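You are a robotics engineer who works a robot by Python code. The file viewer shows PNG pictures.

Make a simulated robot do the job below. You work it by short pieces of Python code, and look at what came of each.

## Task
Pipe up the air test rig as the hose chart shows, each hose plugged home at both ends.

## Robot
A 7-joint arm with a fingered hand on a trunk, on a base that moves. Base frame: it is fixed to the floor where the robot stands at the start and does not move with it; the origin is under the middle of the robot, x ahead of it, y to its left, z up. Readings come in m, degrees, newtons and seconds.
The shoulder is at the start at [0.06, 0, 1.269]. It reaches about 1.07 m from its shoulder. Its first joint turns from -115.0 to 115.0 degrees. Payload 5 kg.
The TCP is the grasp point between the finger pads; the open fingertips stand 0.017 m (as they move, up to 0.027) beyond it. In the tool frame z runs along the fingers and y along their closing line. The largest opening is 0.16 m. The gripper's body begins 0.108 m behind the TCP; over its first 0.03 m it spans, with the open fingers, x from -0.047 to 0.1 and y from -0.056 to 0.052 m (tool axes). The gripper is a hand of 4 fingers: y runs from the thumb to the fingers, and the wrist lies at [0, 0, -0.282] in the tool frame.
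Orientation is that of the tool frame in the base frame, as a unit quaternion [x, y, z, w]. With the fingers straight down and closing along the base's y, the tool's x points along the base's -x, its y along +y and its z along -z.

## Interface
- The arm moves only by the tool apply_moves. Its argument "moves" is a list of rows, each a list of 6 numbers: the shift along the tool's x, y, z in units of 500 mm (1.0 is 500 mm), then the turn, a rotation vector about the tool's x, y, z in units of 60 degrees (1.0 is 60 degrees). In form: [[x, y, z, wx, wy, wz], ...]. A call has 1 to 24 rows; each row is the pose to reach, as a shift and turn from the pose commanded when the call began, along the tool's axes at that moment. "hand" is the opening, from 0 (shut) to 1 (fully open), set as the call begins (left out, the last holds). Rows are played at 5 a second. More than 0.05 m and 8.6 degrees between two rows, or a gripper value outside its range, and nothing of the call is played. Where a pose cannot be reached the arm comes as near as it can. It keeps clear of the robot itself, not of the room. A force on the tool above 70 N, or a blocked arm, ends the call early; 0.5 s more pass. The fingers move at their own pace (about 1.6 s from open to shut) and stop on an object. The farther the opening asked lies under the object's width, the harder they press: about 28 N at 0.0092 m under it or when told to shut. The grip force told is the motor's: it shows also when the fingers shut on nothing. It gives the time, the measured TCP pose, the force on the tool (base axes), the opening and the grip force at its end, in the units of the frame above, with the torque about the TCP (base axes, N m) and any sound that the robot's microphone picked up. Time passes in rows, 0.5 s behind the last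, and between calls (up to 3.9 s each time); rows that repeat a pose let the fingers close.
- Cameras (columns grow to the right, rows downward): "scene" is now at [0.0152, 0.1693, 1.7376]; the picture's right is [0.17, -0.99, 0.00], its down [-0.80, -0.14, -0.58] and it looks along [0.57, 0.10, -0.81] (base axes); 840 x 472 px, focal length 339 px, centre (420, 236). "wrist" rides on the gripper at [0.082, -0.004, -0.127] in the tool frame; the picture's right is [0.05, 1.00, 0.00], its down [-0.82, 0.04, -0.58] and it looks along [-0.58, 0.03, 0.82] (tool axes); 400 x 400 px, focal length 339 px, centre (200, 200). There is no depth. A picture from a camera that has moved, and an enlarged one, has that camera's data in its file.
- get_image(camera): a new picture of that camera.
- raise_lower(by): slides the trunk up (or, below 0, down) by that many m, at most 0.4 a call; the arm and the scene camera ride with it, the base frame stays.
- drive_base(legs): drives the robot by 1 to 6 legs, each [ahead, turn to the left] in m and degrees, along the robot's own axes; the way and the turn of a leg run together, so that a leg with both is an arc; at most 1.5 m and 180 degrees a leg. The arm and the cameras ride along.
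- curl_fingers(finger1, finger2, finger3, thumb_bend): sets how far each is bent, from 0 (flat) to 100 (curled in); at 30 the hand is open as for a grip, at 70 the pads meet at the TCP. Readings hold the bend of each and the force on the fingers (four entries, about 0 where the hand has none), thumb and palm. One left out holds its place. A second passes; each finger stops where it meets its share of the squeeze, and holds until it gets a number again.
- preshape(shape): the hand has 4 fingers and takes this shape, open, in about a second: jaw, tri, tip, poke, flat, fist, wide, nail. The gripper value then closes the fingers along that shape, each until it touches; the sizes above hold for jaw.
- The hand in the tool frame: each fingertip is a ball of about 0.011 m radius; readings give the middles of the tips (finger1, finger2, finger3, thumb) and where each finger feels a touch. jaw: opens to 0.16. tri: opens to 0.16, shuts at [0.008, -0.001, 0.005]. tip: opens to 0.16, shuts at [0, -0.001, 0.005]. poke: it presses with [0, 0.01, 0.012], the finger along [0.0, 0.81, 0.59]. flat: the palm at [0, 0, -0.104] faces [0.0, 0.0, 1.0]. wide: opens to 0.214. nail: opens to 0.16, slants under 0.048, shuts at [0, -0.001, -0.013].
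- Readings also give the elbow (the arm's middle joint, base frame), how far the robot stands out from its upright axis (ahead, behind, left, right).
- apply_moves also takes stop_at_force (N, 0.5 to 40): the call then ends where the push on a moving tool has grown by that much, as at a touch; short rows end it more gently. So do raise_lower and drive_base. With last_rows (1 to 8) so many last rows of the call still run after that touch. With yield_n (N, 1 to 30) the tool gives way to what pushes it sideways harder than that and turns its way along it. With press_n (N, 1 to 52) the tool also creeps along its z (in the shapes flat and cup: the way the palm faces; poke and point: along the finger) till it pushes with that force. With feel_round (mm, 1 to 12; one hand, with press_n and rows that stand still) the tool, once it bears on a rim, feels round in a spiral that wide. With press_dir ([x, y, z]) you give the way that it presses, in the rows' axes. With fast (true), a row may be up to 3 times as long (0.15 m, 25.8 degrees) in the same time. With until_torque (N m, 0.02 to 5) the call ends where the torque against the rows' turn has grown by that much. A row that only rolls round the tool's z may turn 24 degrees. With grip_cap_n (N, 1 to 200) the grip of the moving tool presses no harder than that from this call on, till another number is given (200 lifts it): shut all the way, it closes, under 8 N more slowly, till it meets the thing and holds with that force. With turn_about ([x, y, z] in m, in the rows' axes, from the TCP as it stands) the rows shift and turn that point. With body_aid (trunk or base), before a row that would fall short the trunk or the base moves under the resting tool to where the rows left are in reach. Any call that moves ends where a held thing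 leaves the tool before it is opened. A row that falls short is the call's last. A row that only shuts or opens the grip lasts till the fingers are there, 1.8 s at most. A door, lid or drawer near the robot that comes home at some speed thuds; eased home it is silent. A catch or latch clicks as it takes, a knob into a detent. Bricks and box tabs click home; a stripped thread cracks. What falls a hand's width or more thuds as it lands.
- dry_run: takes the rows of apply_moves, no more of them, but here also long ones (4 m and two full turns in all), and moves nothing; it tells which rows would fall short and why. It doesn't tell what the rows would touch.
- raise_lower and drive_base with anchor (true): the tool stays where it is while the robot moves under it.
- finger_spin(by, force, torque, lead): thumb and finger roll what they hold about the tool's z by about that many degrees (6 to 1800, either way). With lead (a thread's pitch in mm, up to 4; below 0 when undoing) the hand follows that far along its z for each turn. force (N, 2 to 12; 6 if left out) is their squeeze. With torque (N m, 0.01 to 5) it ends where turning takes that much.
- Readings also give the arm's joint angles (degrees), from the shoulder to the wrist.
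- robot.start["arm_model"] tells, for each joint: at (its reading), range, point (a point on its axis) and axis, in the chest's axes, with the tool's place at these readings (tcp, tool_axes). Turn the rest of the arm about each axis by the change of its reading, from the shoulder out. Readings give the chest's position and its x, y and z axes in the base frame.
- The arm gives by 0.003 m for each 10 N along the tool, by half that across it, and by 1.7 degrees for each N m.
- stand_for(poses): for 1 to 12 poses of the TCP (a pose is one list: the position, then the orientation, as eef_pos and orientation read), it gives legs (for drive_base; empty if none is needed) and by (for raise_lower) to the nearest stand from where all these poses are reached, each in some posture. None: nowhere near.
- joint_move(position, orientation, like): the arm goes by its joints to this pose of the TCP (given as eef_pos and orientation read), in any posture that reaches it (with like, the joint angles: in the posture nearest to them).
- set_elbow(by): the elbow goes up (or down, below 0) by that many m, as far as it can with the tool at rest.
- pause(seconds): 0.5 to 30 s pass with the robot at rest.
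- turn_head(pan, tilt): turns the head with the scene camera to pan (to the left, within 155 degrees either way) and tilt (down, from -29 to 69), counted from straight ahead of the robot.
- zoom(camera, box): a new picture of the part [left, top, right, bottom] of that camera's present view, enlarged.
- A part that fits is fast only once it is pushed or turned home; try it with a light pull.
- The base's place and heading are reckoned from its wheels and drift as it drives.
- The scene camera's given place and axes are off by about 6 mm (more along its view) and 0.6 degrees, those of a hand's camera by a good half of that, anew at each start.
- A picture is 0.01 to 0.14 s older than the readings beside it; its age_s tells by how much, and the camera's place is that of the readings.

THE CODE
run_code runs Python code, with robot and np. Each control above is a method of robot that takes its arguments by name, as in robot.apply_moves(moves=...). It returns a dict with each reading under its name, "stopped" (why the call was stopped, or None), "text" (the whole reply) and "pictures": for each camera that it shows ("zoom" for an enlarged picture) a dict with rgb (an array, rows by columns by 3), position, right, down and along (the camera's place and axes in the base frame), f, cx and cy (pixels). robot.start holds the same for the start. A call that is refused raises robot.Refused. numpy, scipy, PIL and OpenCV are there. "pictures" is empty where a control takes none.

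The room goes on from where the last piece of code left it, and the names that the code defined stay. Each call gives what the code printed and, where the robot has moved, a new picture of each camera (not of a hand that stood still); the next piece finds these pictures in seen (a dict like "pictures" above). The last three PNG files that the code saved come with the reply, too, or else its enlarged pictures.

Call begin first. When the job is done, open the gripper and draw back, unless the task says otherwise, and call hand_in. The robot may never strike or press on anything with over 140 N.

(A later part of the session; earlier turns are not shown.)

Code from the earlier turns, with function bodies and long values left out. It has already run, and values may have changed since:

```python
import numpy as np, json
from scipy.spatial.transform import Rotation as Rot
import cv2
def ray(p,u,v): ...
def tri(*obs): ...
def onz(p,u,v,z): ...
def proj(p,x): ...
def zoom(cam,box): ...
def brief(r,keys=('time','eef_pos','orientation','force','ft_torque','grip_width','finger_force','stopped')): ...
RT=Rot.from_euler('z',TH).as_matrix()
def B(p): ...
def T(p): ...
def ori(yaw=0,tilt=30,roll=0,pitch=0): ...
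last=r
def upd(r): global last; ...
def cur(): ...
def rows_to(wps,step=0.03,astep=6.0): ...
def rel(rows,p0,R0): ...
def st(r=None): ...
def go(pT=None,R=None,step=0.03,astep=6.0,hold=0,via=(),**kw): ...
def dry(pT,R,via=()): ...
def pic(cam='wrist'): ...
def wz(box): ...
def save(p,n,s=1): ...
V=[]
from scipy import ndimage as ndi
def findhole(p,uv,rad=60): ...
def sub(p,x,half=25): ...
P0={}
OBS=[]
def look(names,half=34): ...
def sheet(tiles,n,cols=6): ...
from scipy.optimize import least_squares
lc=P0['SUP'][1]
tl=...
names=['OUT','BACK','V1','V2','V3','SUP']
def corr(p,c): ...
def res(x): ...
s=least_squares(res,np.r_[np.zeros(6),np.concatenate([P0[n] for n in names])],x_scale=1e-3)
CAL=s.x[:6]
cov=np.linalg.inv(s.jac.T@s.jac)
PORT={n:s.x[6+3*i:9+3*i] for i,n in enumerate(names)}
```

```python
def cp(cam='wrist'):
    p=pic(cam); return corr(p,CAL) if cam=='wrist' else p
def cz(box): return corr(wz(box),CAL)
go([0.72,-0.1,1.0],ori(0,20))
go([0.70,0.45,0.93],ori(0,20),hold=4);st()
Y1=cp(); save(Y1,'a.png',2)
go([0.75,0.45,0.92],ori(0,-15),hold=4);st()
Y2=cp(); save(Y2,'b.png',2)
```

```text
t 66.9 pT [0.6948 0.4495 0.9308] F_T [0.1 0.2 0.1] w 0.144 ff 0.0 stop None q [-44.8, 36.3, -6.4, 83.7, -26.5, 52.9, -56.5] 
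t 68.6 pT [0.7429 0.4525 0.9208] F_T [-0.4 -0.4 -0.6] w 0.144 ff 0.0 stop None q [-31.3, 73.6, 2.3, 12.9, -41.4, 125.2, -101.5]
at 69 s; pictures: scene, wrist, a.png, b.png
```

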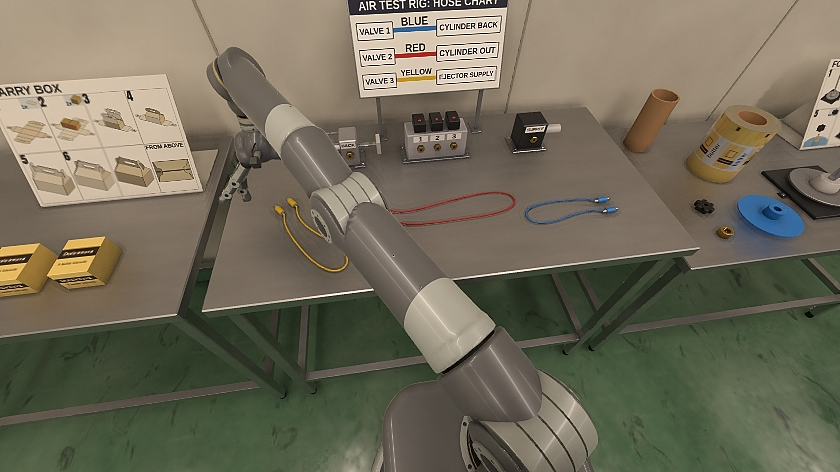

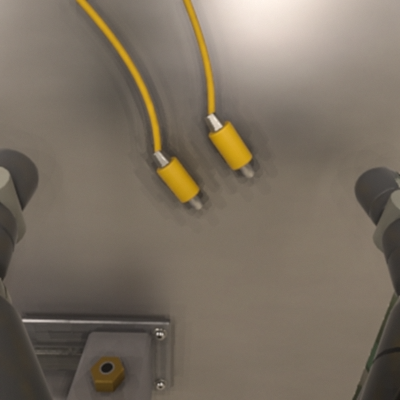

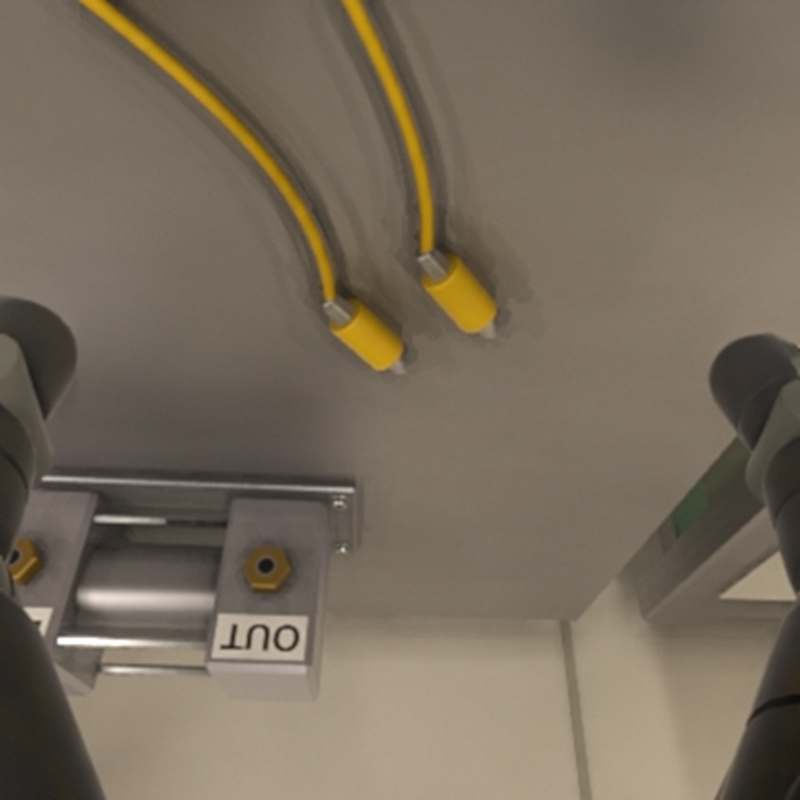

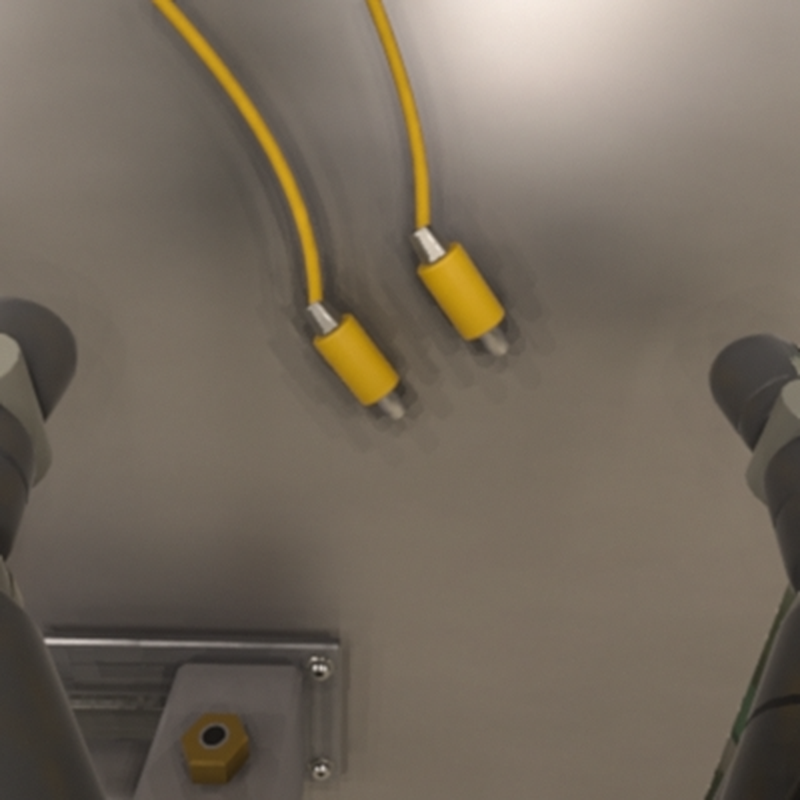

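```python
Y3=cz([145,105,265,225]);save(Y3,'a.png',2)
print('OUT check',proj(Y1,B(PORT['OUT']))*2,proj(Y2,B(PORT['OUT']))*2)
for n,a,b in [('A',(367,336),(357,360)),('Bc',(460,294),(461,291)),('Afer',(331,303),(315,305)),('Bfer',(427,256),(422,230))]:
    x,e=tri((Y1,a[0]/2,a[1]/2),(Y2,b[0]/2,b[1]/2));print(n,T(x),e)
SC=pic('scene')
```

```text
OUT check [262.7971 562.0085] [208.7253 734.2916]
A [0.763  0.4347 0.8606] [0.0001, 0.0001]
Bc [0.7392 0.4649 0.8602] [0.0, 0.0]
Afer [0.7453 0.422  0.8623] [0.0002, 0.0002]
Bfer [0.7214 0.4521 0.8623] [0.0002, 0.0002]
at 69 s; pictures: a.png
```

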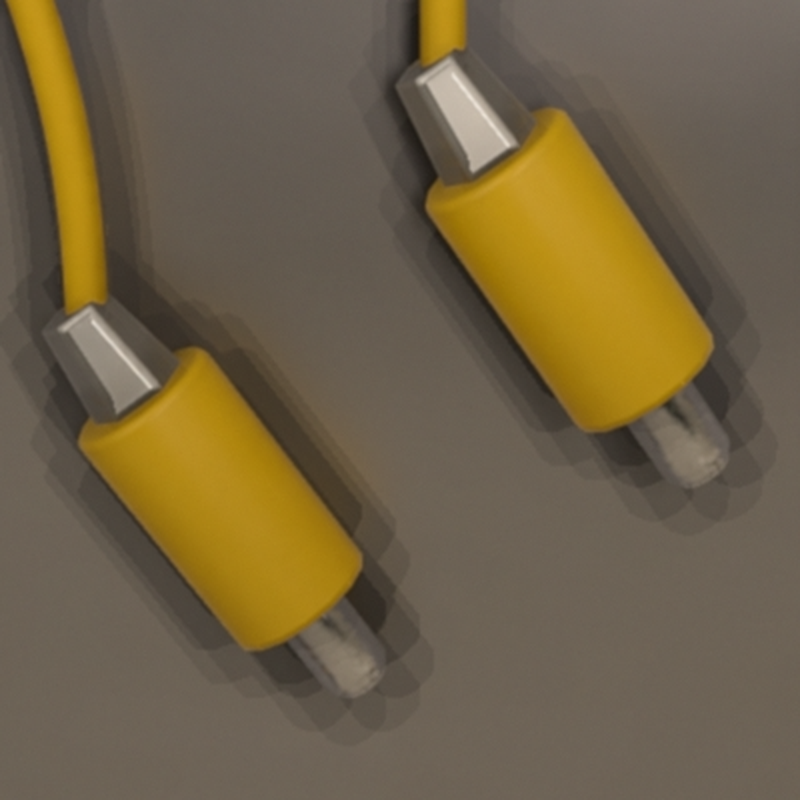

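```python
go([0.70,0.40,0.97],ori(0,10),hold=2,hand=0.11);st();print(last['fingertips'])
a=cp();s1=zoom('scene',[200,60,360,220])
r=upd(robot.preshape(shape='nail'));print(r['fingertips'])
for h in (0.3,0.2,0.11):
    r=go(hold=6,hand=h);print(h,r['grip_width'],r['fingertips'],r['bend'])
b=cp();s2=zoom('scene',[200,60,360,220])
save(np.hstack([a['rgb'],b['rgb']]),'a.png',1.5)
save(np.vstack([s1['rgb'],s2['rgb']]),'b.png')
```

```text
t 70.7 pT [0.7004 0.3984 0.9701] F_T [-0.  -0.1 -0.2] w 0.0341 ff 0.1 stop None q [-28.3, 35.4, 8.6, 77.2, -32.0, 70.7, -69.1] 
[[0.0295, 0.1237, -0.0139], [0.0005, 0.0213, 0.0066], [-0.0302, 0.1219, -0.0124], [-0.0003, -0.0371, 0.0048]]
[[0.0301, 0.1236, -0.0136], [0.0002, 0.0843, 0.0078], [-0.0298, 0.1254, -0.0147], [0.0006, -0.0886, 0.0058]]
0.3 0.048 [[0.0301, 0.1236, -0.0136], [0.0, 0.0343, -0.0115], [-0.0299, 0.1239, -0.0142], [0.0005, -0.0374, -0.0127]] [2.0, 62.0, 2.0, 46.0]
0.2 0.0315 [[0.0296, 0.1219, -0.0127], [0.0002, 0.025, -0.0119], [-0.0297, 0.1248, -0.015], [0.0005, -0.029, -0.0137]] [3.0, 67.0, 1.0, 52.0]
0.11 0.0173 [[0.0292, 0.1257, -0.0145], [0.0004, 0.0193, -0.0112], [-0.0302, 0.1217, -0.0125], [0.0004, -0.0211, -0.0129]] [1.0, 71.0, 3.0, 57.0]
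at 80 s; pictures: scene, wrist, a.png, b.png
```

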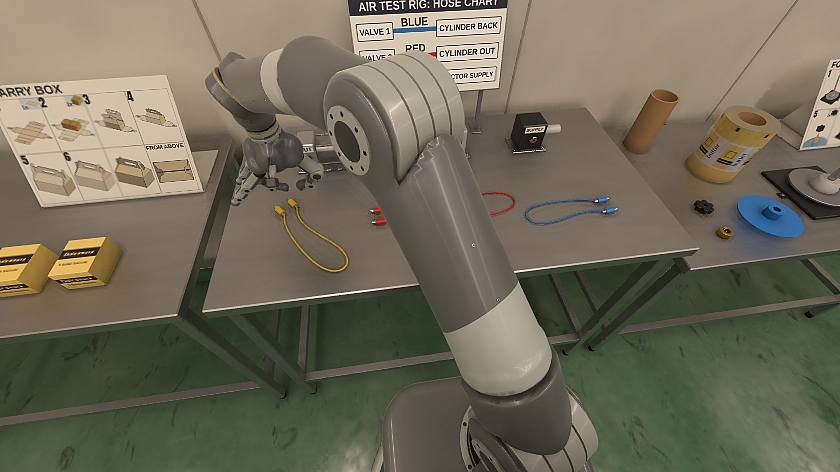

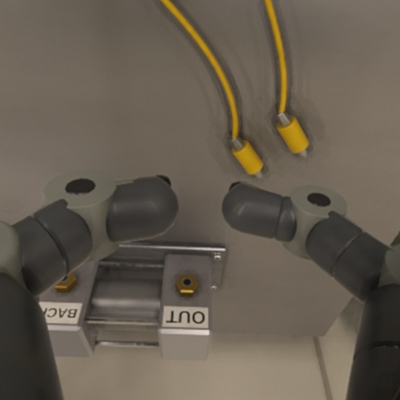

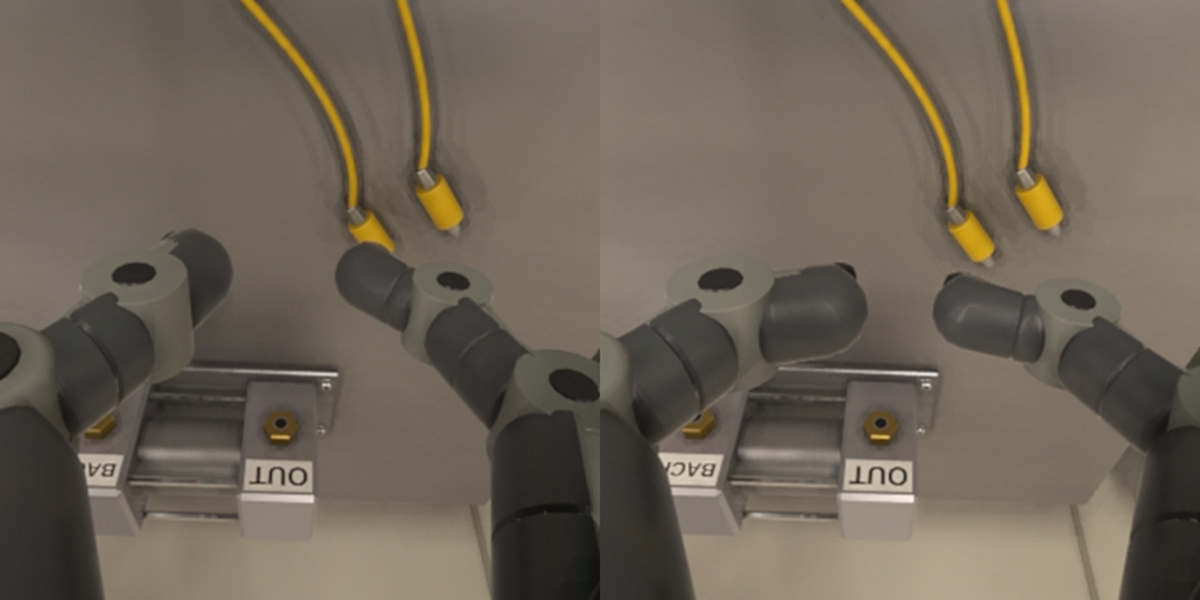

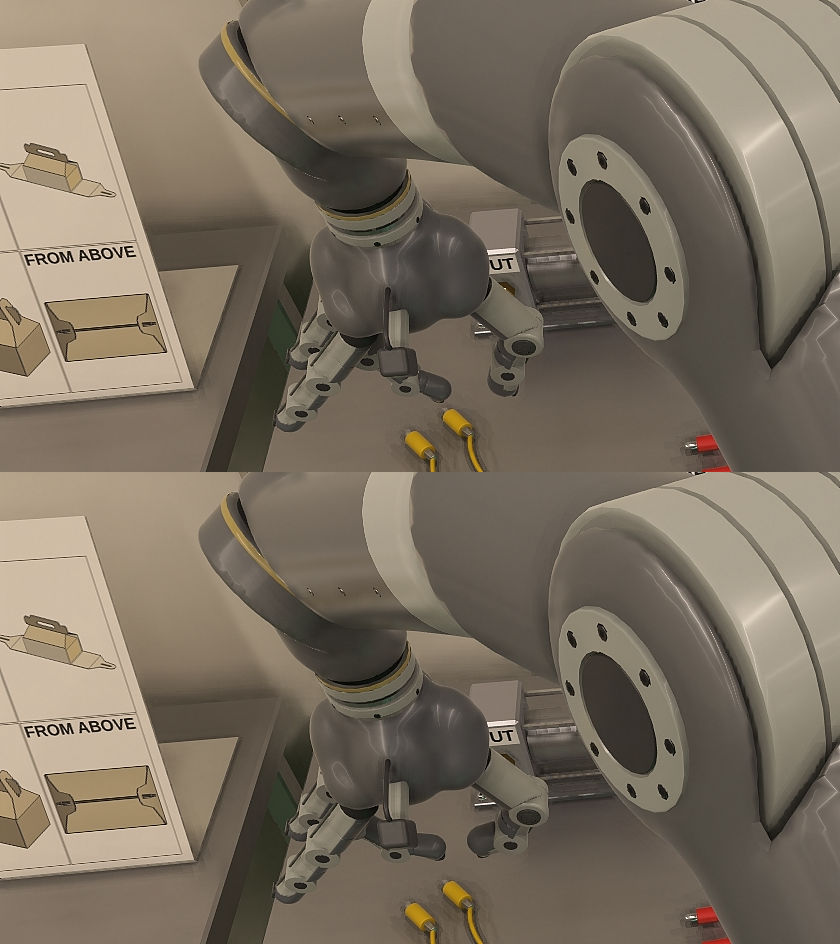

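```python
r=upd(robot.preshape(shape='tip'))
r=go(hold=10,hand=0.14);st();print(last['fingertips'])
ZT=0.852
def poly(p,pts,z=ZT+0.003):
    P=np.array([T(onz(p,u,v,z)) for u,v in pts]);return P,np.linalg.norm(np.diff(P,axis=0),axis=1).sum()
for n,pts in dict(y=[(296,210),(302,222),(315,232),(335,243),(346,256),(347,266),(340,272),(325,270),(308,256),(290,236),(283,218)],
  r=[(387,210),(400,211),(430,206),(465,198),(495,193),(510,195),(515,203),(508,210),(480,217),(440,223),(405,224),(389,221)],
  b=[(595,201),(575,200),(550,202),(532,207),(525,216),(531,223),(550,222),(575,214),(592,210),(604,212)]).items():
    P,L=poly(SC,pts);print(n,L);print(P[:,:2].round(3).tolist())
print('red std');dry([0.70,0.21,0.90],ori(90,20),via=[([0.7,0.21,0.97],ori(0,20))])
print('red rev');dry([0.70,0.21,0.90],ori(-90,-20),via=[([0.7,0.21,0.97],ori(0,20))])
for n in names:
    print(n,'rev');dry(PORT[n]-[0.016,0,0],ori(-180,-25),via=[([0.7,0.21,0.97],ori(0,20)),([0.7,0.21,0.97],ori(-90,-20))])
```

```text
t 85.9 pT [0.7002 0.3984 0.9705] F_T [-0. -0. -0.] w 0.0224 ff 0.0 stop None q [-28.3, 35.4, 8.6, 77.2, -32.0, 70.8, -69.1] 
[[0.0306, 0.1205, -0.0095], [-0.0005, 0.0226, 0.0057], [-0.0296, 0.1249, -0.015], [0.0001, -0.0238, 0.0039]]
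y 0.5257716386555485
[[0.744, 0.439], [0.698, 0.42], [0.659, 0.384], [0.617, 0.333], [0.573, 0.305], [0.543, 0.303], [0.529, 0.32], [0.539, 0.355], [0.586, 0.397], [0.655, 0.446], [0.719, 0.471]]
r 0.7472908084897157
[[0.71, 0.195], [0.701, 0.16], [0.708, 0.077], [0.725, -0.025], [0.733, -0.113], [0.719, -0.153], [0.687, -0.157], [0.665, -0.13], [0.651, -0.049], [0.645, 0.06], [0.654, 0.152], [0.67, 0.192]]
b 0.4640991355440589
[[0.664, -0.379], [0.675, -0.326], [0.678, -0.254], [0.666, -0.199], [0.637, -0.169], [0.612, -0.177], [0.608, -0.227], [0.626, -0.304], [0.633, -0.356], [0.622, -0.385]]
red std
every row is in reach
fingertips at the last pose, as now bent (base frame): [[0.459, 0.396, 0.899], [0.535, 0.467, 0.895], [0.432, 0.444, 0.925], [0.577, 0.485, 0.897]]
red rev
every row is in reach
fingertips at the last pose, as now bent (base frame): [[0.655, 0.545, 0.921], [0.575, 0.485, 0.895], [0.684, 0.494, 0.905], [0.533, 0.465, 0.897]]
OUT rev
every row is in reach
fingertips at the last pose, as now bent (base frame): [[0.71, 0.608, 0.921], [0.652, 0.689, 0.894], [0.661, 0.58, 0.9], [0.632, 0.731, 0.896]]
BACK rev
every row is in reach
fingertips at the last pose, as now bent (base frame): [[0.76, 0.499, 0.923], [0.702, 0.58, 0.896], [0.71, 0.471, 0.902], [0.682, 0.622, 0.897]]
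V1 rev
every row is in reach
fingertips at the last pose, as now bent (base frame): [[0.845, 0.307, 0.92], [0.787, 0.388, 0.893], [0.796, 0.28, 0.899], [0.768, 0.43, 0.895]]
V2 rev
every row is in reach
fingertips at the last pose, as now bent (base frame): [[0.866, 0.261, 0.921], [0.808, 0.343, 0.894], [0.817, 0.234, 0.9], [0.788, 0.384, 0.896]]
V3 rev
every row is in reach
fingertips at the last pose, as now bent (base frame): [[0.887, 0.216, 0.922], [0.828, 0.297, 0.894], [0.837, 0.188, 0.901], [0.809, 0.339, 0.896]]
SUP rev
every row is in reach
fingertips at the last pose, as now bent (base frame): [[0.987, -0.013, 0.921], [0.929, 0.068, 0.894], [0.938, -0.041, 0.9], [0.909, 0.11, 0.895]]
at 86 s; pictures: scene, wrist
```

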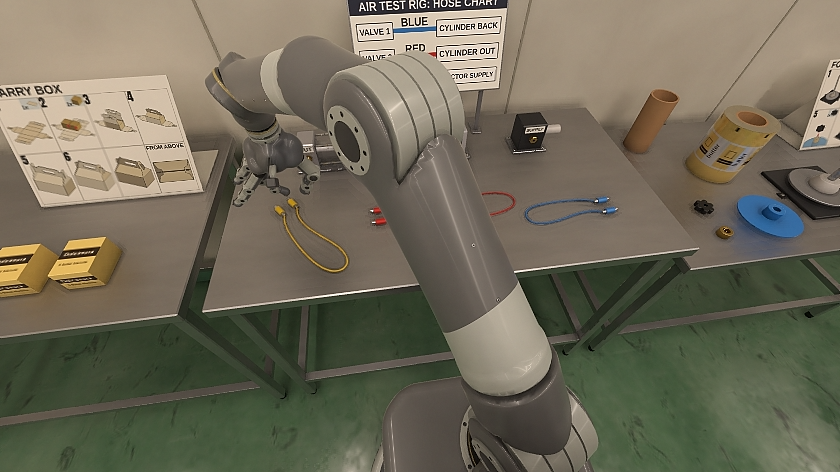

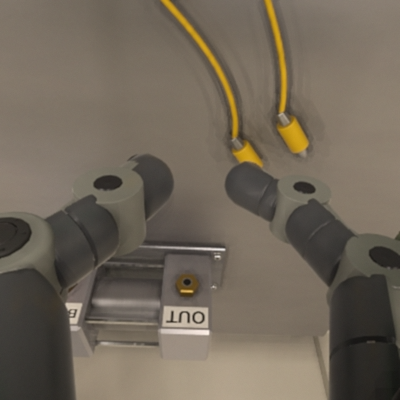

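```python
go([0.70,0.2,0.97],ori(20,20),hand=0.35)
go([0.69,0.19,0.915],ori(90,20),hold=4);st();print(last['elbow'])
R1=cp();save(R1,'a.png',2)
```

```text
t 91.5 pT [0.6912 0.1906 0.9165] F_T [ 0.   0.1 -0.1] w 0.0562 ff 0.0 stop None q [35.8, 44.3, 58.6, 96.3, -38.3, 63.1, -172.2] 
[0.3813, 0.0676, 1.3296]
at 91 s; pictures: scene, wrist, a.png
```

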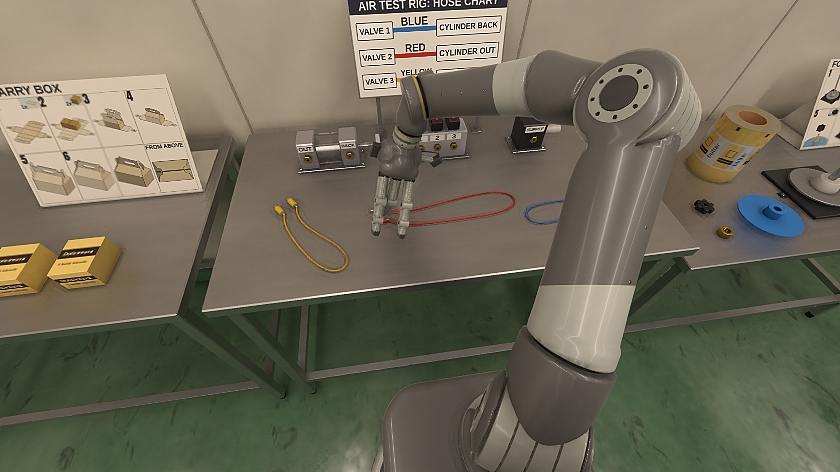

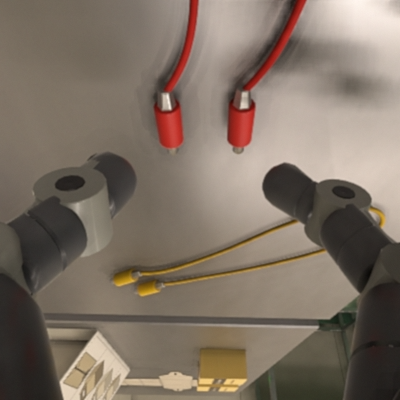

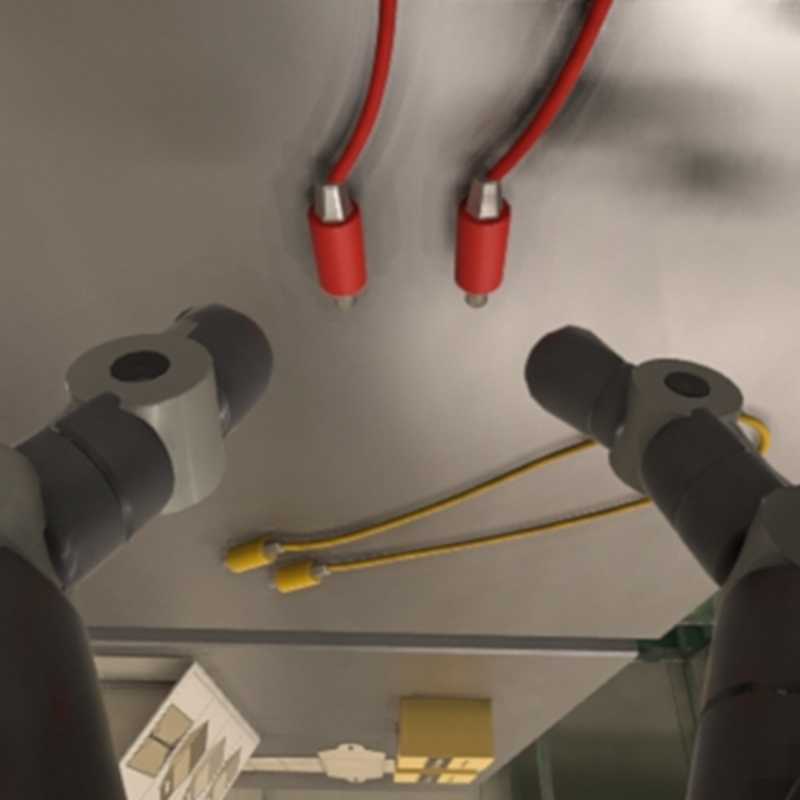

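```python
ZP=0.8602
pts={k:T(onz(Y3,u/2,v/2,ZP)) for k,(u,v) in dict(bl=(427,207),br=(565,112),fr=(714,345),fl=(588,432),nose=(708,480),fer=(432,68)).items()}
bk=(pts['bl']+pts['br'])/2;fr=(pts['fl']+pts['fr'])/2
print('dia',np.linalg.norm(pts['bl']-pts['br']),np.linalg.norm(pts['fl']-pts['fr']),'len',np.linalg.norm(bk-fr),'nose',np.linalg.norm(pts['nose']-fr),'fer',np.linalg.norm(pts['fer']-bk))
RB,LB,LN,LF=0.008,0.028,0.010,0.011
def ring(c,d,s,rad,n=32):
    d=d/np.linalg.norm(d);u=np.cross(d,[0,0,1.]);u/=np.linalg.norm(u);v=np.cross(d,u)
    a=np.linspace(0,2*np.pi,n,endpoint=False)
    return c+d*s+rad*(np.outer(np.cos(a),u)+np.outer(np.sin(a),v))
def projs(p,X):
    D=X-p['position'];a=D@p['along']
    return np.c_[p['cx']+p['f']*(D@p['right'])/a,p['cy']+p['f']*(D@p['down'])/a]
def draw(p,plugs,s=2,marks=()):
    im=cv2.resize(p['rgb'],None,fx=s,fy=s,interpolation=cv2.INTER_CUBIC)
    for c,d in plugs:
        for (s0,r0,s1,r1,col) in [(-LB/2,RB,LB/2,RB,(0,255,0)),(LB/2,0.0038,LB/2+LN,0.0033,(255,0,255)),(-LB/2-LF,0.004,-LB/2,0.006,(0,255,255))]:
            uv=np.vstack([projs(p,ring(c,d,s0,r0)),projs(p,ring(c,d,s1,r1))])*s-0.5
            h=cv2.convexHull((uv*16).astype(np.int32));cv2.polylines(im,[h],True,col,1,cv2.LINE_AA,4)
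    for X in marks:
        uv=proj(p,X)*s;cv2.drawMarker(im,(int(uv[0]),int(uv[1])),(255,255,255),cv2.MARKER_CROSS,16,1)
    return im
def cmask(p,col):
    im=p['rgb'].astype(float);r_,g_,b_=im[...,0],im[...,1],im[...,2]
    if col=='r': return (r_>1.7*g_)&(r_>1.7*b_)&(r_>35)
    if col=='y': return (r_>2.2*b_)&(g_>1.7*b_)&(r_>50)
    if col=='b': return (b_>1.35*r_)&(b_>40)
def blob(p,col,uv,er=0):
    m=cmask(p,col)
    if er: m=ndi.binary_opening(m,structure=cv2.getStructuringElement(cv2.MORPH_ELLIPSE,(er,er)))
    lab,n=ndi.label(m);cs=ndi.center_of_mass(m,lab,range(1,n+1));ar=ndi.sum(m,lab,range(1,n+1))
    i=min([k for k in range(n) if ar[k]>0.15*max(ar)],key=lambda k:np.hypot(cs[k][1]-uv[0],cs[k][0]-uv[1]))
    return lab==i+1
def dirv(yaw,pit=0):
    y,t=np.radians(yaw),np.radians(pit);return B([np.cos(y)*np.cos(t),np.sin(y)*np.cos(t),np.sin(t)])
ANG=np.linspace(0,2*np.pi,48,endpoint=False);DIRS=np.c_[np.cos(ANG),np.sin(ANG)]
def support(m):
    ys,xs=np.nonzero(m);return (np.c_[xs+.5,ys+.5]@DIRS.T).max(0)+0.4
def msupport(p,c,d):
    uv=np.vstack([projs(p,ring(c,d,s*LB/2,RB-0.0008)) for s in(-1,1)]+[projs(p,ring(c,d,s*(LB/2-0.0008),RB)) for s in(-1,1)])
    return (uv@DIRS.T).max(0)
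def fit_table(col,cT,yaw,half=40):
    p=cp();uv=proj(p,B(cT));uv=np.clip(uv,half,400-half)
    z=cz([uv[0]-half,uv[1]-half,uv[0]+half,uv[1]+half])
    sp=support(blob(z,col,proj(z,B(cT)),5))
    f=lambda x:msupport(z,B([x[0],x[1],ZP]),dirv(x[2]))-sp
    s=least_squares(f,[cT[0],cT[1],yaw],x_scale=[1e-3,1e-3,1],loss='soft_l1')
    c=np.array([s.x[0],s.x[1],ZP]);print('plug',c,'yaw',round(s.x[2],1),'rms px',np.sqrt(np.mean(s.fun**2)).round(2))
    return c,s.x[2],draw(z,[(B(c),dirv(s.x[2]))],1)
c1,y1,i1=fit_table('r',T(onz(R1,169,124,ZP)),90)
c2,y2,i2=fit_table('r',T(onz(R1,241,124,ZP)),90)
save(np.hstack([i1,i2]),'a.png',1.5)
```

```text
dia 0.014488135345159496 0.013897749820896744 len 0.025841837207626256 nose 0.010779799657577626 fer 0.009768425194833093
plug [0.7127 0.2053 0.8602] yaw 91.4 rms px 11.06
plug [0.6723 0.2017 0.8602] yaw 97.9 rms px 12.14
at 91 s; pictures: a.png
```

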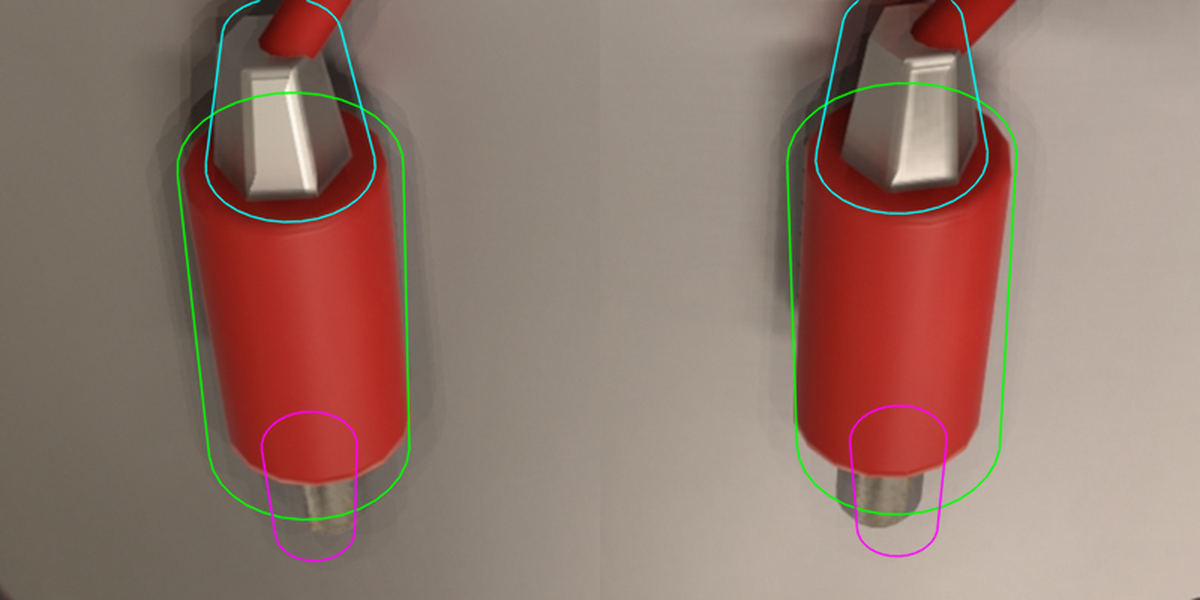

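```python
RB,LB,LN,LF=0.007,0.026,0.0105,0.010
def draw(p,plugs,s=2,marks=()):
    im=cv2.resize(p['rgb'],None,fx=s,fy=s,interpolation=cv2.INTER_CUBIC)
    for c,d in plugs:
        for (s0,r0,s1,r1,col) in [(-LB/2,RB,LB/2,RB,(0,255,0)),(LB/2,0.0033,LB/2+LN,0.002,(255,0,255)),(-LB/2-LF,0.0035,-LB/2,0.005,(0,255,255))]:
            uv=np.vstack([projs(p,ring(c,d,s0,r0)),projs(p,ring(c,d,s1,r1))])*s-0.5
            h=cv2.convexHull((uv*16).astype(np.int32));cv2.polylines(im,[h],True,col,1,cv2.LINE_AA,4)
    for X in marks:
        uv=proj(p,X)*s;cv2.drawMarker(im,(int(uv[0]),int(uv[1])),(255,255,255),cv2.MARKER_CROSS,16,1)
    return im
def msupport(p,c,d):
    uv=np.vstack([projs(p,ring(c,d,s*LB/2,RB-0.0006)) for s in(-1,1)]+[projs(p,ring(c,d,s*(LB/2-0.0006),RB)) for s in(-1,1)])
    return (uv@DIRS.T).max(0)
def usable(z,c,d):
    b=proj(z,c-d*0.01)-proj(z,c);b/=np.linalg.norm(b);return DIRS@b<0.55
def fit_table(col,cT,yaw,half=40,freez=False):
    p=cp();uv=proj(p,B(cT));uv=np.clip(uv,half,400-half)
    z=cz([uv[0]-half,uv[1]-half,uv[0]+half,uv[1]+half])
    sp=support(blob(z,col,proj(z,B(cT)),5));ok=usable(z,B(cT),dirv(yaw))
    f=lambda x:np.r_[(msupport(z,B([x[0],x[1],x[3]]),dirv(x[2]))-sp)[ok],(x[3]-ZP)*(1 if freez else 1e5)]
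    s=least_squares(f,[cT[0],cT[1],yaw,ZP],x_scale=[1e-3,1e-3,1,1e-3],loss='soft_l1')
    c=np.array([s.x[0],s.x[1],s.x[3]]);print('plug',c,'yaw',round(s.x[2],1),'rms px',np.sqrt(np.mean(s.fun**2)).round(2))
    return c,s.x[2],draw(z,[(B(c),dirv(s.x[2]))],1)
fit_table('r',c1,90,freez=True);fit_table('r',c2,90,freez=True)
c1,y1,i1=fit_table('r',c1,90)
c2,y2,i2=fit_table('r',c2,90)
save(np.hstack([i1,i2]),'a.png',1.5)
```

```text
plug [0.7122 0.2013 0.8628] yaw 94.4 rms px 0.5
plug [0.6731 0.1983 0.8622] yaw 94.7 rms px 0.41
plug [0.7125 0.2041 0.8602] yaw 94.9 rms px 1.65
plug [0.6728 0.2003 0.8602] yaw 95.0 rms px 1.24
at 91 s; pictures: a.png
```

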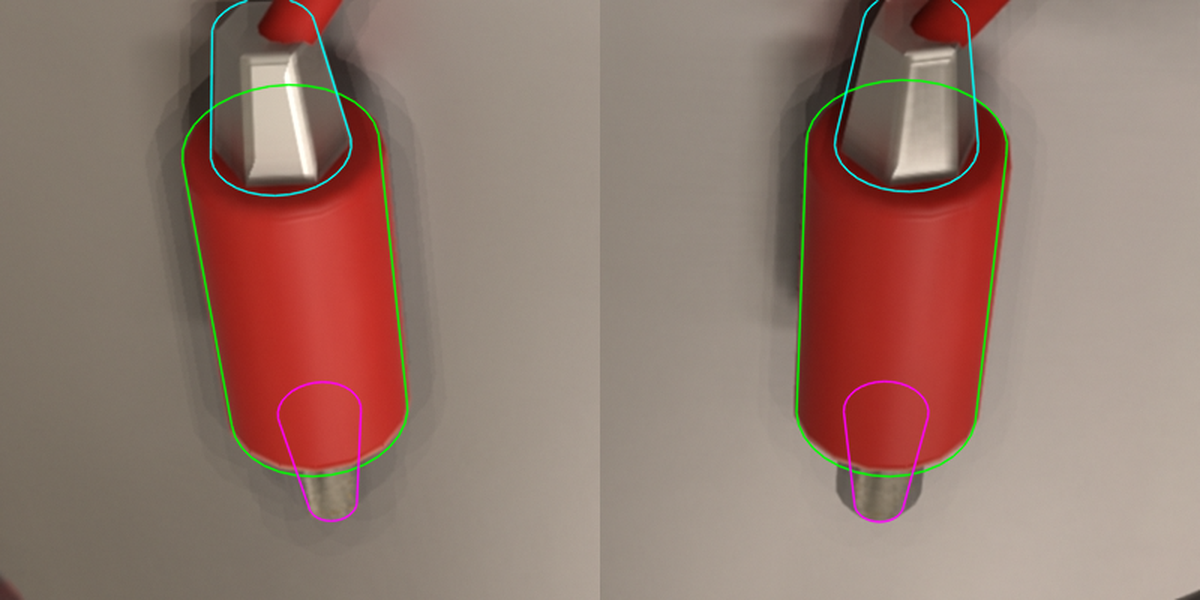

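```python
PIN=np.array([0,-0.0006,0.005])
def pin():
    p,R=cur();return T(p+R@PIN)
def gp(pT,R,fix=1,**kw):
    r=go(np.array(pT)-T(R@PIN),R,**kw)
    for i in range(fix):
        if r['stopped']: break
        if np.linalg.norm(pin()-pT)>0.0007 or Rot.from_matrix(cur()[1].T@R).magnitude()>0.008: r=go(np.array(pT)-T(R@PIN),R,hold=2)
    return r
def mv(dT,n=None,step=0.004,hold=0,**kw):
    p0,R0=cur();d=R0.T@B(dT)/0.5
    n=n or max(1,int(np.ceil(np.linalg.norm(dT)/step)))
    rows=[list(map(float,np.r_[d*(i+1)/n,0,0,0])) for i in range(n)];rows+=[rows[-1]]*hold
    return upd(robot.apply_moves(moves=rows,**kw))
def ypr(R=None):
    R=cur()[1] if R is None else R
    y=T(R[:,1]);z=T(R[:,2]);yaw=np.degrees(np.arctan2(-y[0],y[1]));roll=np.degrees(np.arcsin(y[2]))
    f=np.array([np.cos(np.radians(yaw)),np.sin(np.radians(yaw)),0]);return np.round([yaw,np.degrees(np.arcsin(z@f)),roll],1)
Rg=ori(y1,20,2.4)
left=T(Rg[:,1]);fw=T(dirv(y1))
tgt=c1-0.001*fw-0.002*left
gp([tgt[0],tgt[1],0.885],Rg,hold=8,hand=0.135,fix=2);st();print(pin(),ypr(),last['fingertips'])
p=cz([130,100,270,240]);save(draw(p,[(B(c1),dirv(y1)),(B(c2),dirv(y2))],2),'a.png')
```

```text
t 94.9 pT [0.7146 0.2025 0.8913] F_T [-0.   0.1  0.2] w 0.0217 ff 0.1 stop None q [34.4, 57.7, 66.1, 87.5, -55.4, 74.2, -173.1] 
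[0.7149 0.2043 0.8866] [95.1 20.1  2.4] [[0.0293, 0.1241, -0.0136], [0.0005, 0.0211, 0.006], [-0.0296, 0.1249, -0.015], [-0.0003, -0.0231, 0.0037]]
at 95 s; pictures: scene, wrist, a.png
```

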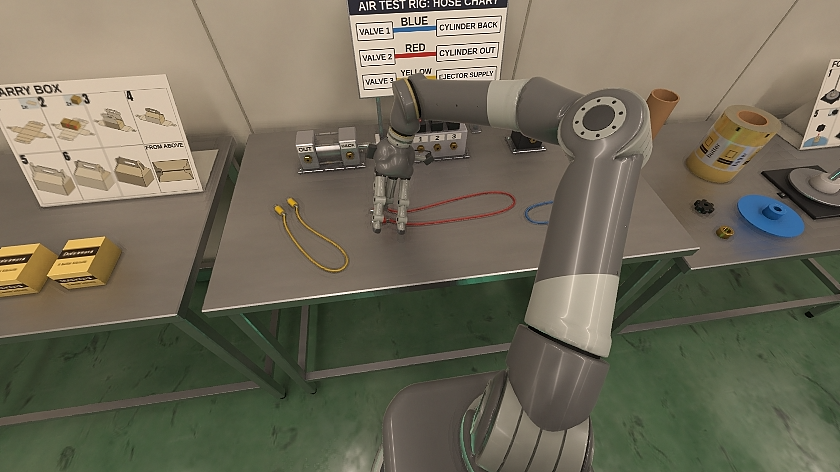

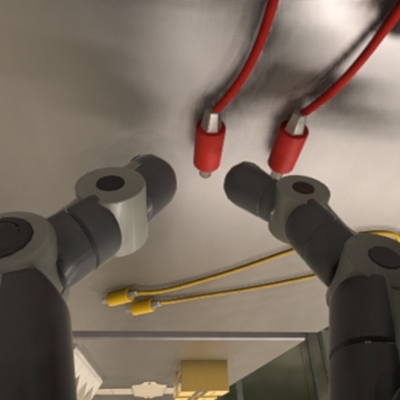

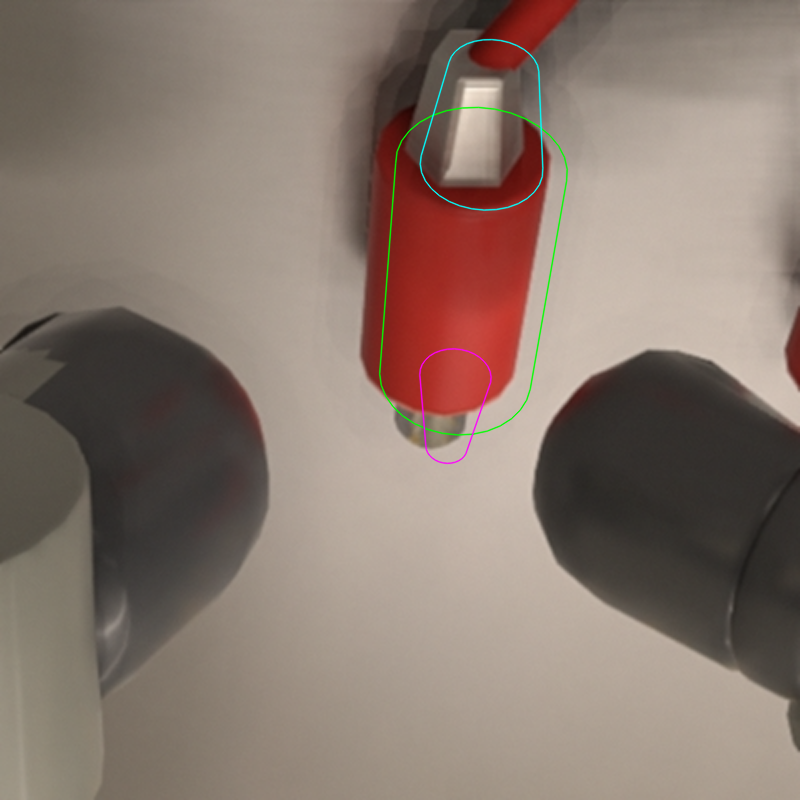

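```python
def drawtips(im,p,s):
    p0,R0=cur()
    for k in (1,3):
        X=p0+R0@np.array(last['fingertips'][k]);uv=proj(p,X)*s
        cv2.circle(im,(int(uv[0]),int(uv[1])),int(0.011*p['f']*s/((X-p['position'])@p['along'])),(255,255,0),1)
    return im
c1,y1,i1=fit_table('r',c1,95)
tgt=c1-0.001*fw-0.0015*left
gp([tgt[0],tgt[1],0.876],Rg,hold=2,fix=1);print(pin())
r=mv([0,0,-0.018],step=0.0015,stop_at_force=3);st();print(pin(),r['finger forces'],r['fingertips'])
p=cz([130,100,270,240]);save(drawtips(draw(p,[(B(c1),dirv(y1))],2),p,2),'a.png')
```

```text
plug [0.7145 0.2021 0.8602] yaw 95.1 rms px 1.0
[0.7165 0.2005 0.8773]
t 98.7 pT [0.7149 0.1978 0.8714] F_T [-0.3 -0.9  1.6] w 0.0221 ff 0.1 stop stopped in row 9: the force on the tool changed by as much as was asked; the commanded pose now lies on the row's line, as far along as the tool got q [34.9, 59.4, 65.9, 88.5, -56.9, 72.0, -171.9] 
[0.7152 0.1996 0.8667] [0.0, 0.0, 0.0, 0.1, 1.5, 0.0] [[0.0293, 0.1241, -0.0136], [0.0005, 0.0211, 0.006], [-0.0296, 0.1249, -0.015], [-0.0003, -0.0231, 0.0037]]
at 99 s; pictures: scene, wrist, a.png
```

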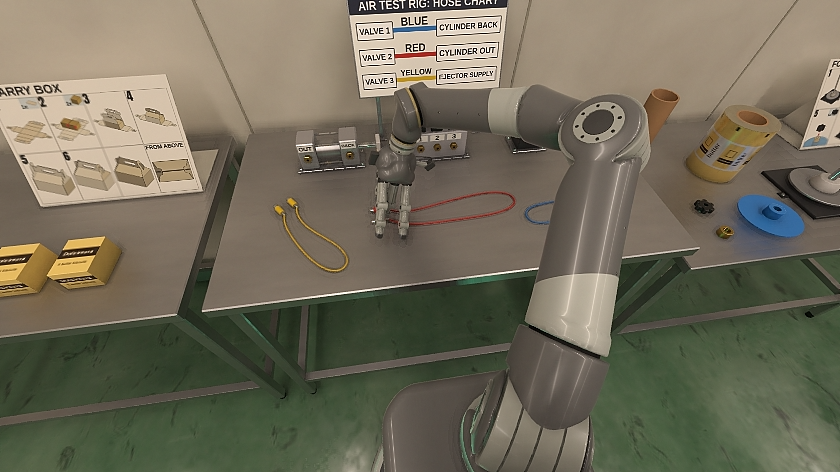

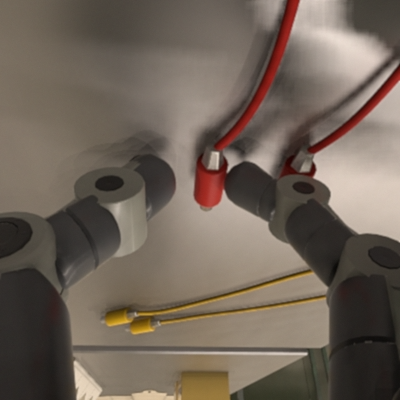

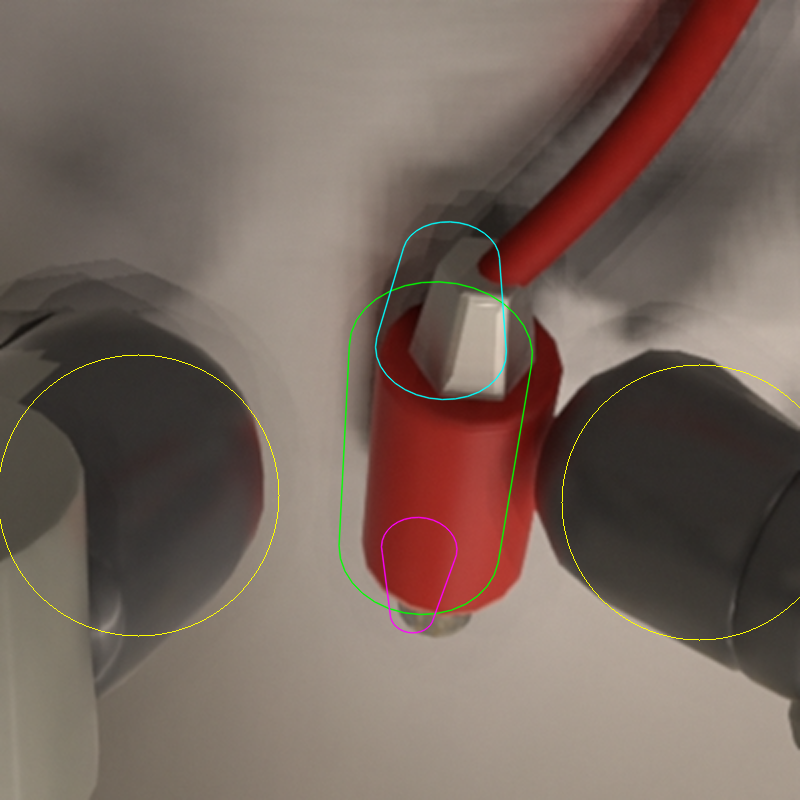

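```python
r=mv(0.002*left+0.001*fw,n=2,hold=1);st();print(r['finger forces'])
r=upd(robot.apply_moves(moves=[[0]*6]*8,hand=0.0));st();print(r['finger forces'],r['fingertips'])
a=cz([140,120,260,240])
r=mv([0,0,0.03],step=0.005,hold=3);st();print(r['text'])
b=cz([140,120,260,240])
save(np.hstack([drawtips(a['rgb'].copy(),a,1)*0+a['rgb'],drawtips(b['rgb'].copy(),b,1)]),'a.png',1.5)
```

```text
t 99.3 pT [0.7136 0.1987 0.8722] F_T [ 0.  -0.7 -0.5] w 0.0227 ff 0.1 stop None q [35.0, 59.2, 66.0, 89.0, -56.8, 71.7, -171.5] 
[0.1, 0.1, 0.0, 0.0, 0.4, 0.0]
t 101.9 pT [0.7127 0.1989 0.8724] F_T [ 0.1 -0.   1.5] w 0.0059 ff 4.9 stop None q [35.0, 59.2, 66.1, 88.9, -56.8, 71.9, -171.6] 
[0.0, 3.8, 0.0, 0.0, 3.6, 0.0] [[0.0298, 0.1183, -0.0097], [-0.0003, 0.0138, 0.0062], [-0.0301, 0.116, -0.0066], [0.0004, -0.013, 0.0029]]
t 103.0 pT [0.7136 0.1995 0.8827] F_T [ 0.3 -0.1  0.3] w 0.0 ff 26.0 stop stopped in row 4: the held thing left the tool; the commanded pose is now the measured one q [35.1, 58.4, 66.5, 88.6, -56.4, 72.9, -172.1] 
time: 103.0
eef_pos: [0.5724, 0.4705, 0.8827]
orientation: [0.846, -0.504, -0.157, -0.074]
force: [0.3, 0.0, 0.3]
ft_torque: [0.01, 0.0, 0.02]
grip_width: 0.0
finger_force: 26.0
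shape: tip
bend: [5.0, 70.0, 2.0, 70.0]
finger forces: [0.0, 0.1, 0.0, 0.1, 0.0, 0.0]
fingertips: [[0.0299, 0.1199, -0.0103], [-0.0008, 0.0098, 0.0055], [-0.0291, 0.1228, -0.0128], [-0.0004, -0.0093, 0.0036]]
joint angles: [35.1, 58.4, 66.5, 88.6, -56.4, 72.9, -172.1]
elbow: [0.4353, 0.0611, 1.2529]
joints allow a turn about the tool's z of: [360.0, 0.0]
trunk travel left (down, up): [-0.674, 0.316]
robot x, y, heading: [0.0425, 0.0686, 23.7]
stands out: [0.722, 0.302, 0.345, 0.345]
chest position: [0.0404, 0.0686, 1.0646]
chest axes: [[0.9151, 0.4032, -0.0001], [-0.4032, 0.9151, -0.0001], [0.0001, 0.0001, 1.0]]
head pan, tilt: [-7.9, 52.1]
stopped in row 4: the held thing left the tool; the commanded pose is now the measured one
at 103 s; pictures: scene, wrist, a.png
```

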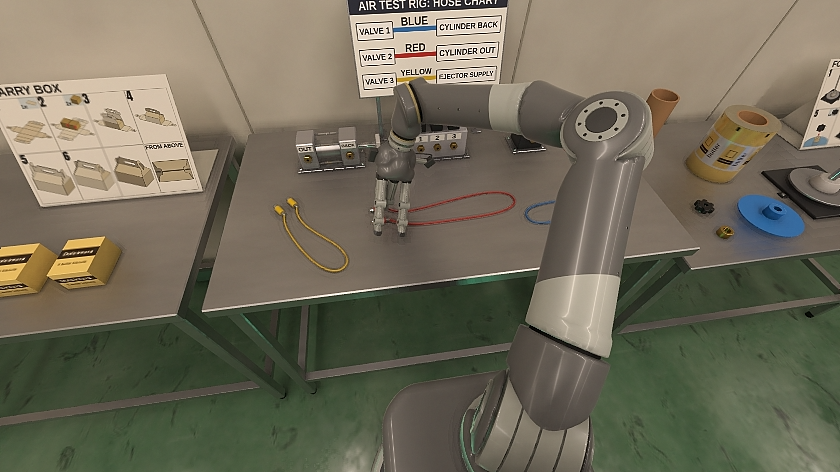

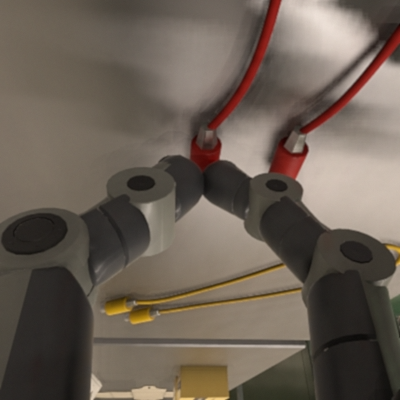

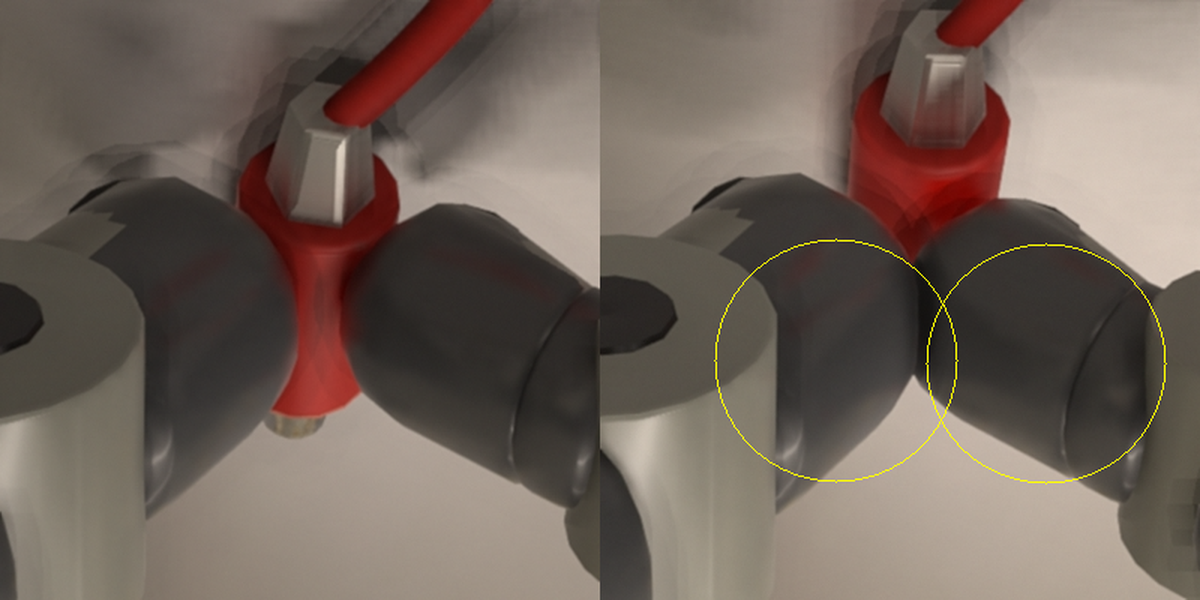

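```python
r=mv([0,0,0.08],step=0.02,hand=0.135)
go([0.62,0.2,1.05],ori(10,10))
Rs=RT@np.array([[-0.8,0,0.6],[0.6,0,0.8],[0,1,0]]).T
dry([0.50,0.27,1.25],Rs)
```

```text
every row is in reach
fingertips at the last pose, as now bent (base frame): [[0.4, 0.456, 1.364], [0.358, 0.458, 1.265], [0.446, 0.474, 1.33], [0.335, 0.446, 1.23]]
at 108 s; pictures: scene, wrist
```

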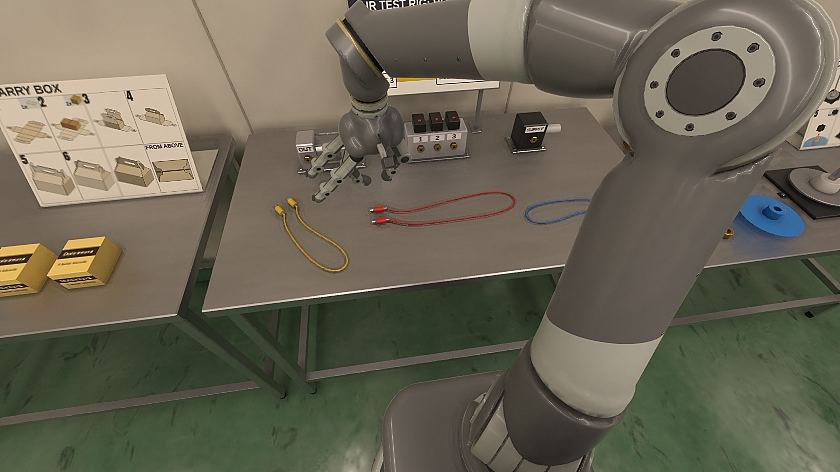

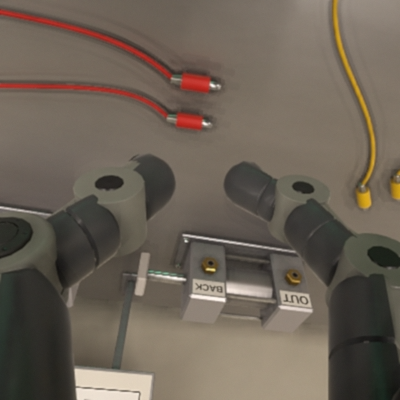

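```python
go([0.50,0.27,1.25],Rs,hold=8,hand=0.0875);st();print(last['fingertips'],last['elbow'])
def sideview():
    s=pic('scene');uv=proj(s,cur()[0]);z=zoom('scene',[uv[0]-70,uv[1]-70,uv[0]+70,uv[1]+70])
    z=zoom('scene',[uv[0]-70,uv[1]-45,uv[0]+70,uv[1]+45])
    return drawtips(z['rgb'].copy(),z,1),z
a,sa=sideview();print(sa['f'],T(sa['position']))
upd(robot.preshape(shape='nail'));go(hold=12,hand=0.0875);print(last['fingertips'])
b,sb=sideview()
save(np.vstack([a,b]),'a.png')
```

```text
t 113.0 pT [0.5007 0.2677 1.2472] F_T [0.4 0.1 0.1] w 0.0128 ff 0.0 stop None q [80.4, 66.2, 108.3, 126.7, 18.1, 46.4, -65.9] 
[[0.0301, 0.1244, -0.0148], [0.0, 0.0174, 0.0055], [-0.03, 0.1255, -0.014], [0.0007, -0.0184, 0.0038]] [0.3213, -0.1765, 1.2323]
1778.0 [0.0837 0.1914 1.5368]
[[0.0301, 0.1244, -0.0148], [0.001, 0.018, -0.0123], [-0.03, 0.1255, -0.014], [0.0004, -0.0198, -0.0141]]
at 120 s; pictures: scene, wrist, a.png
```

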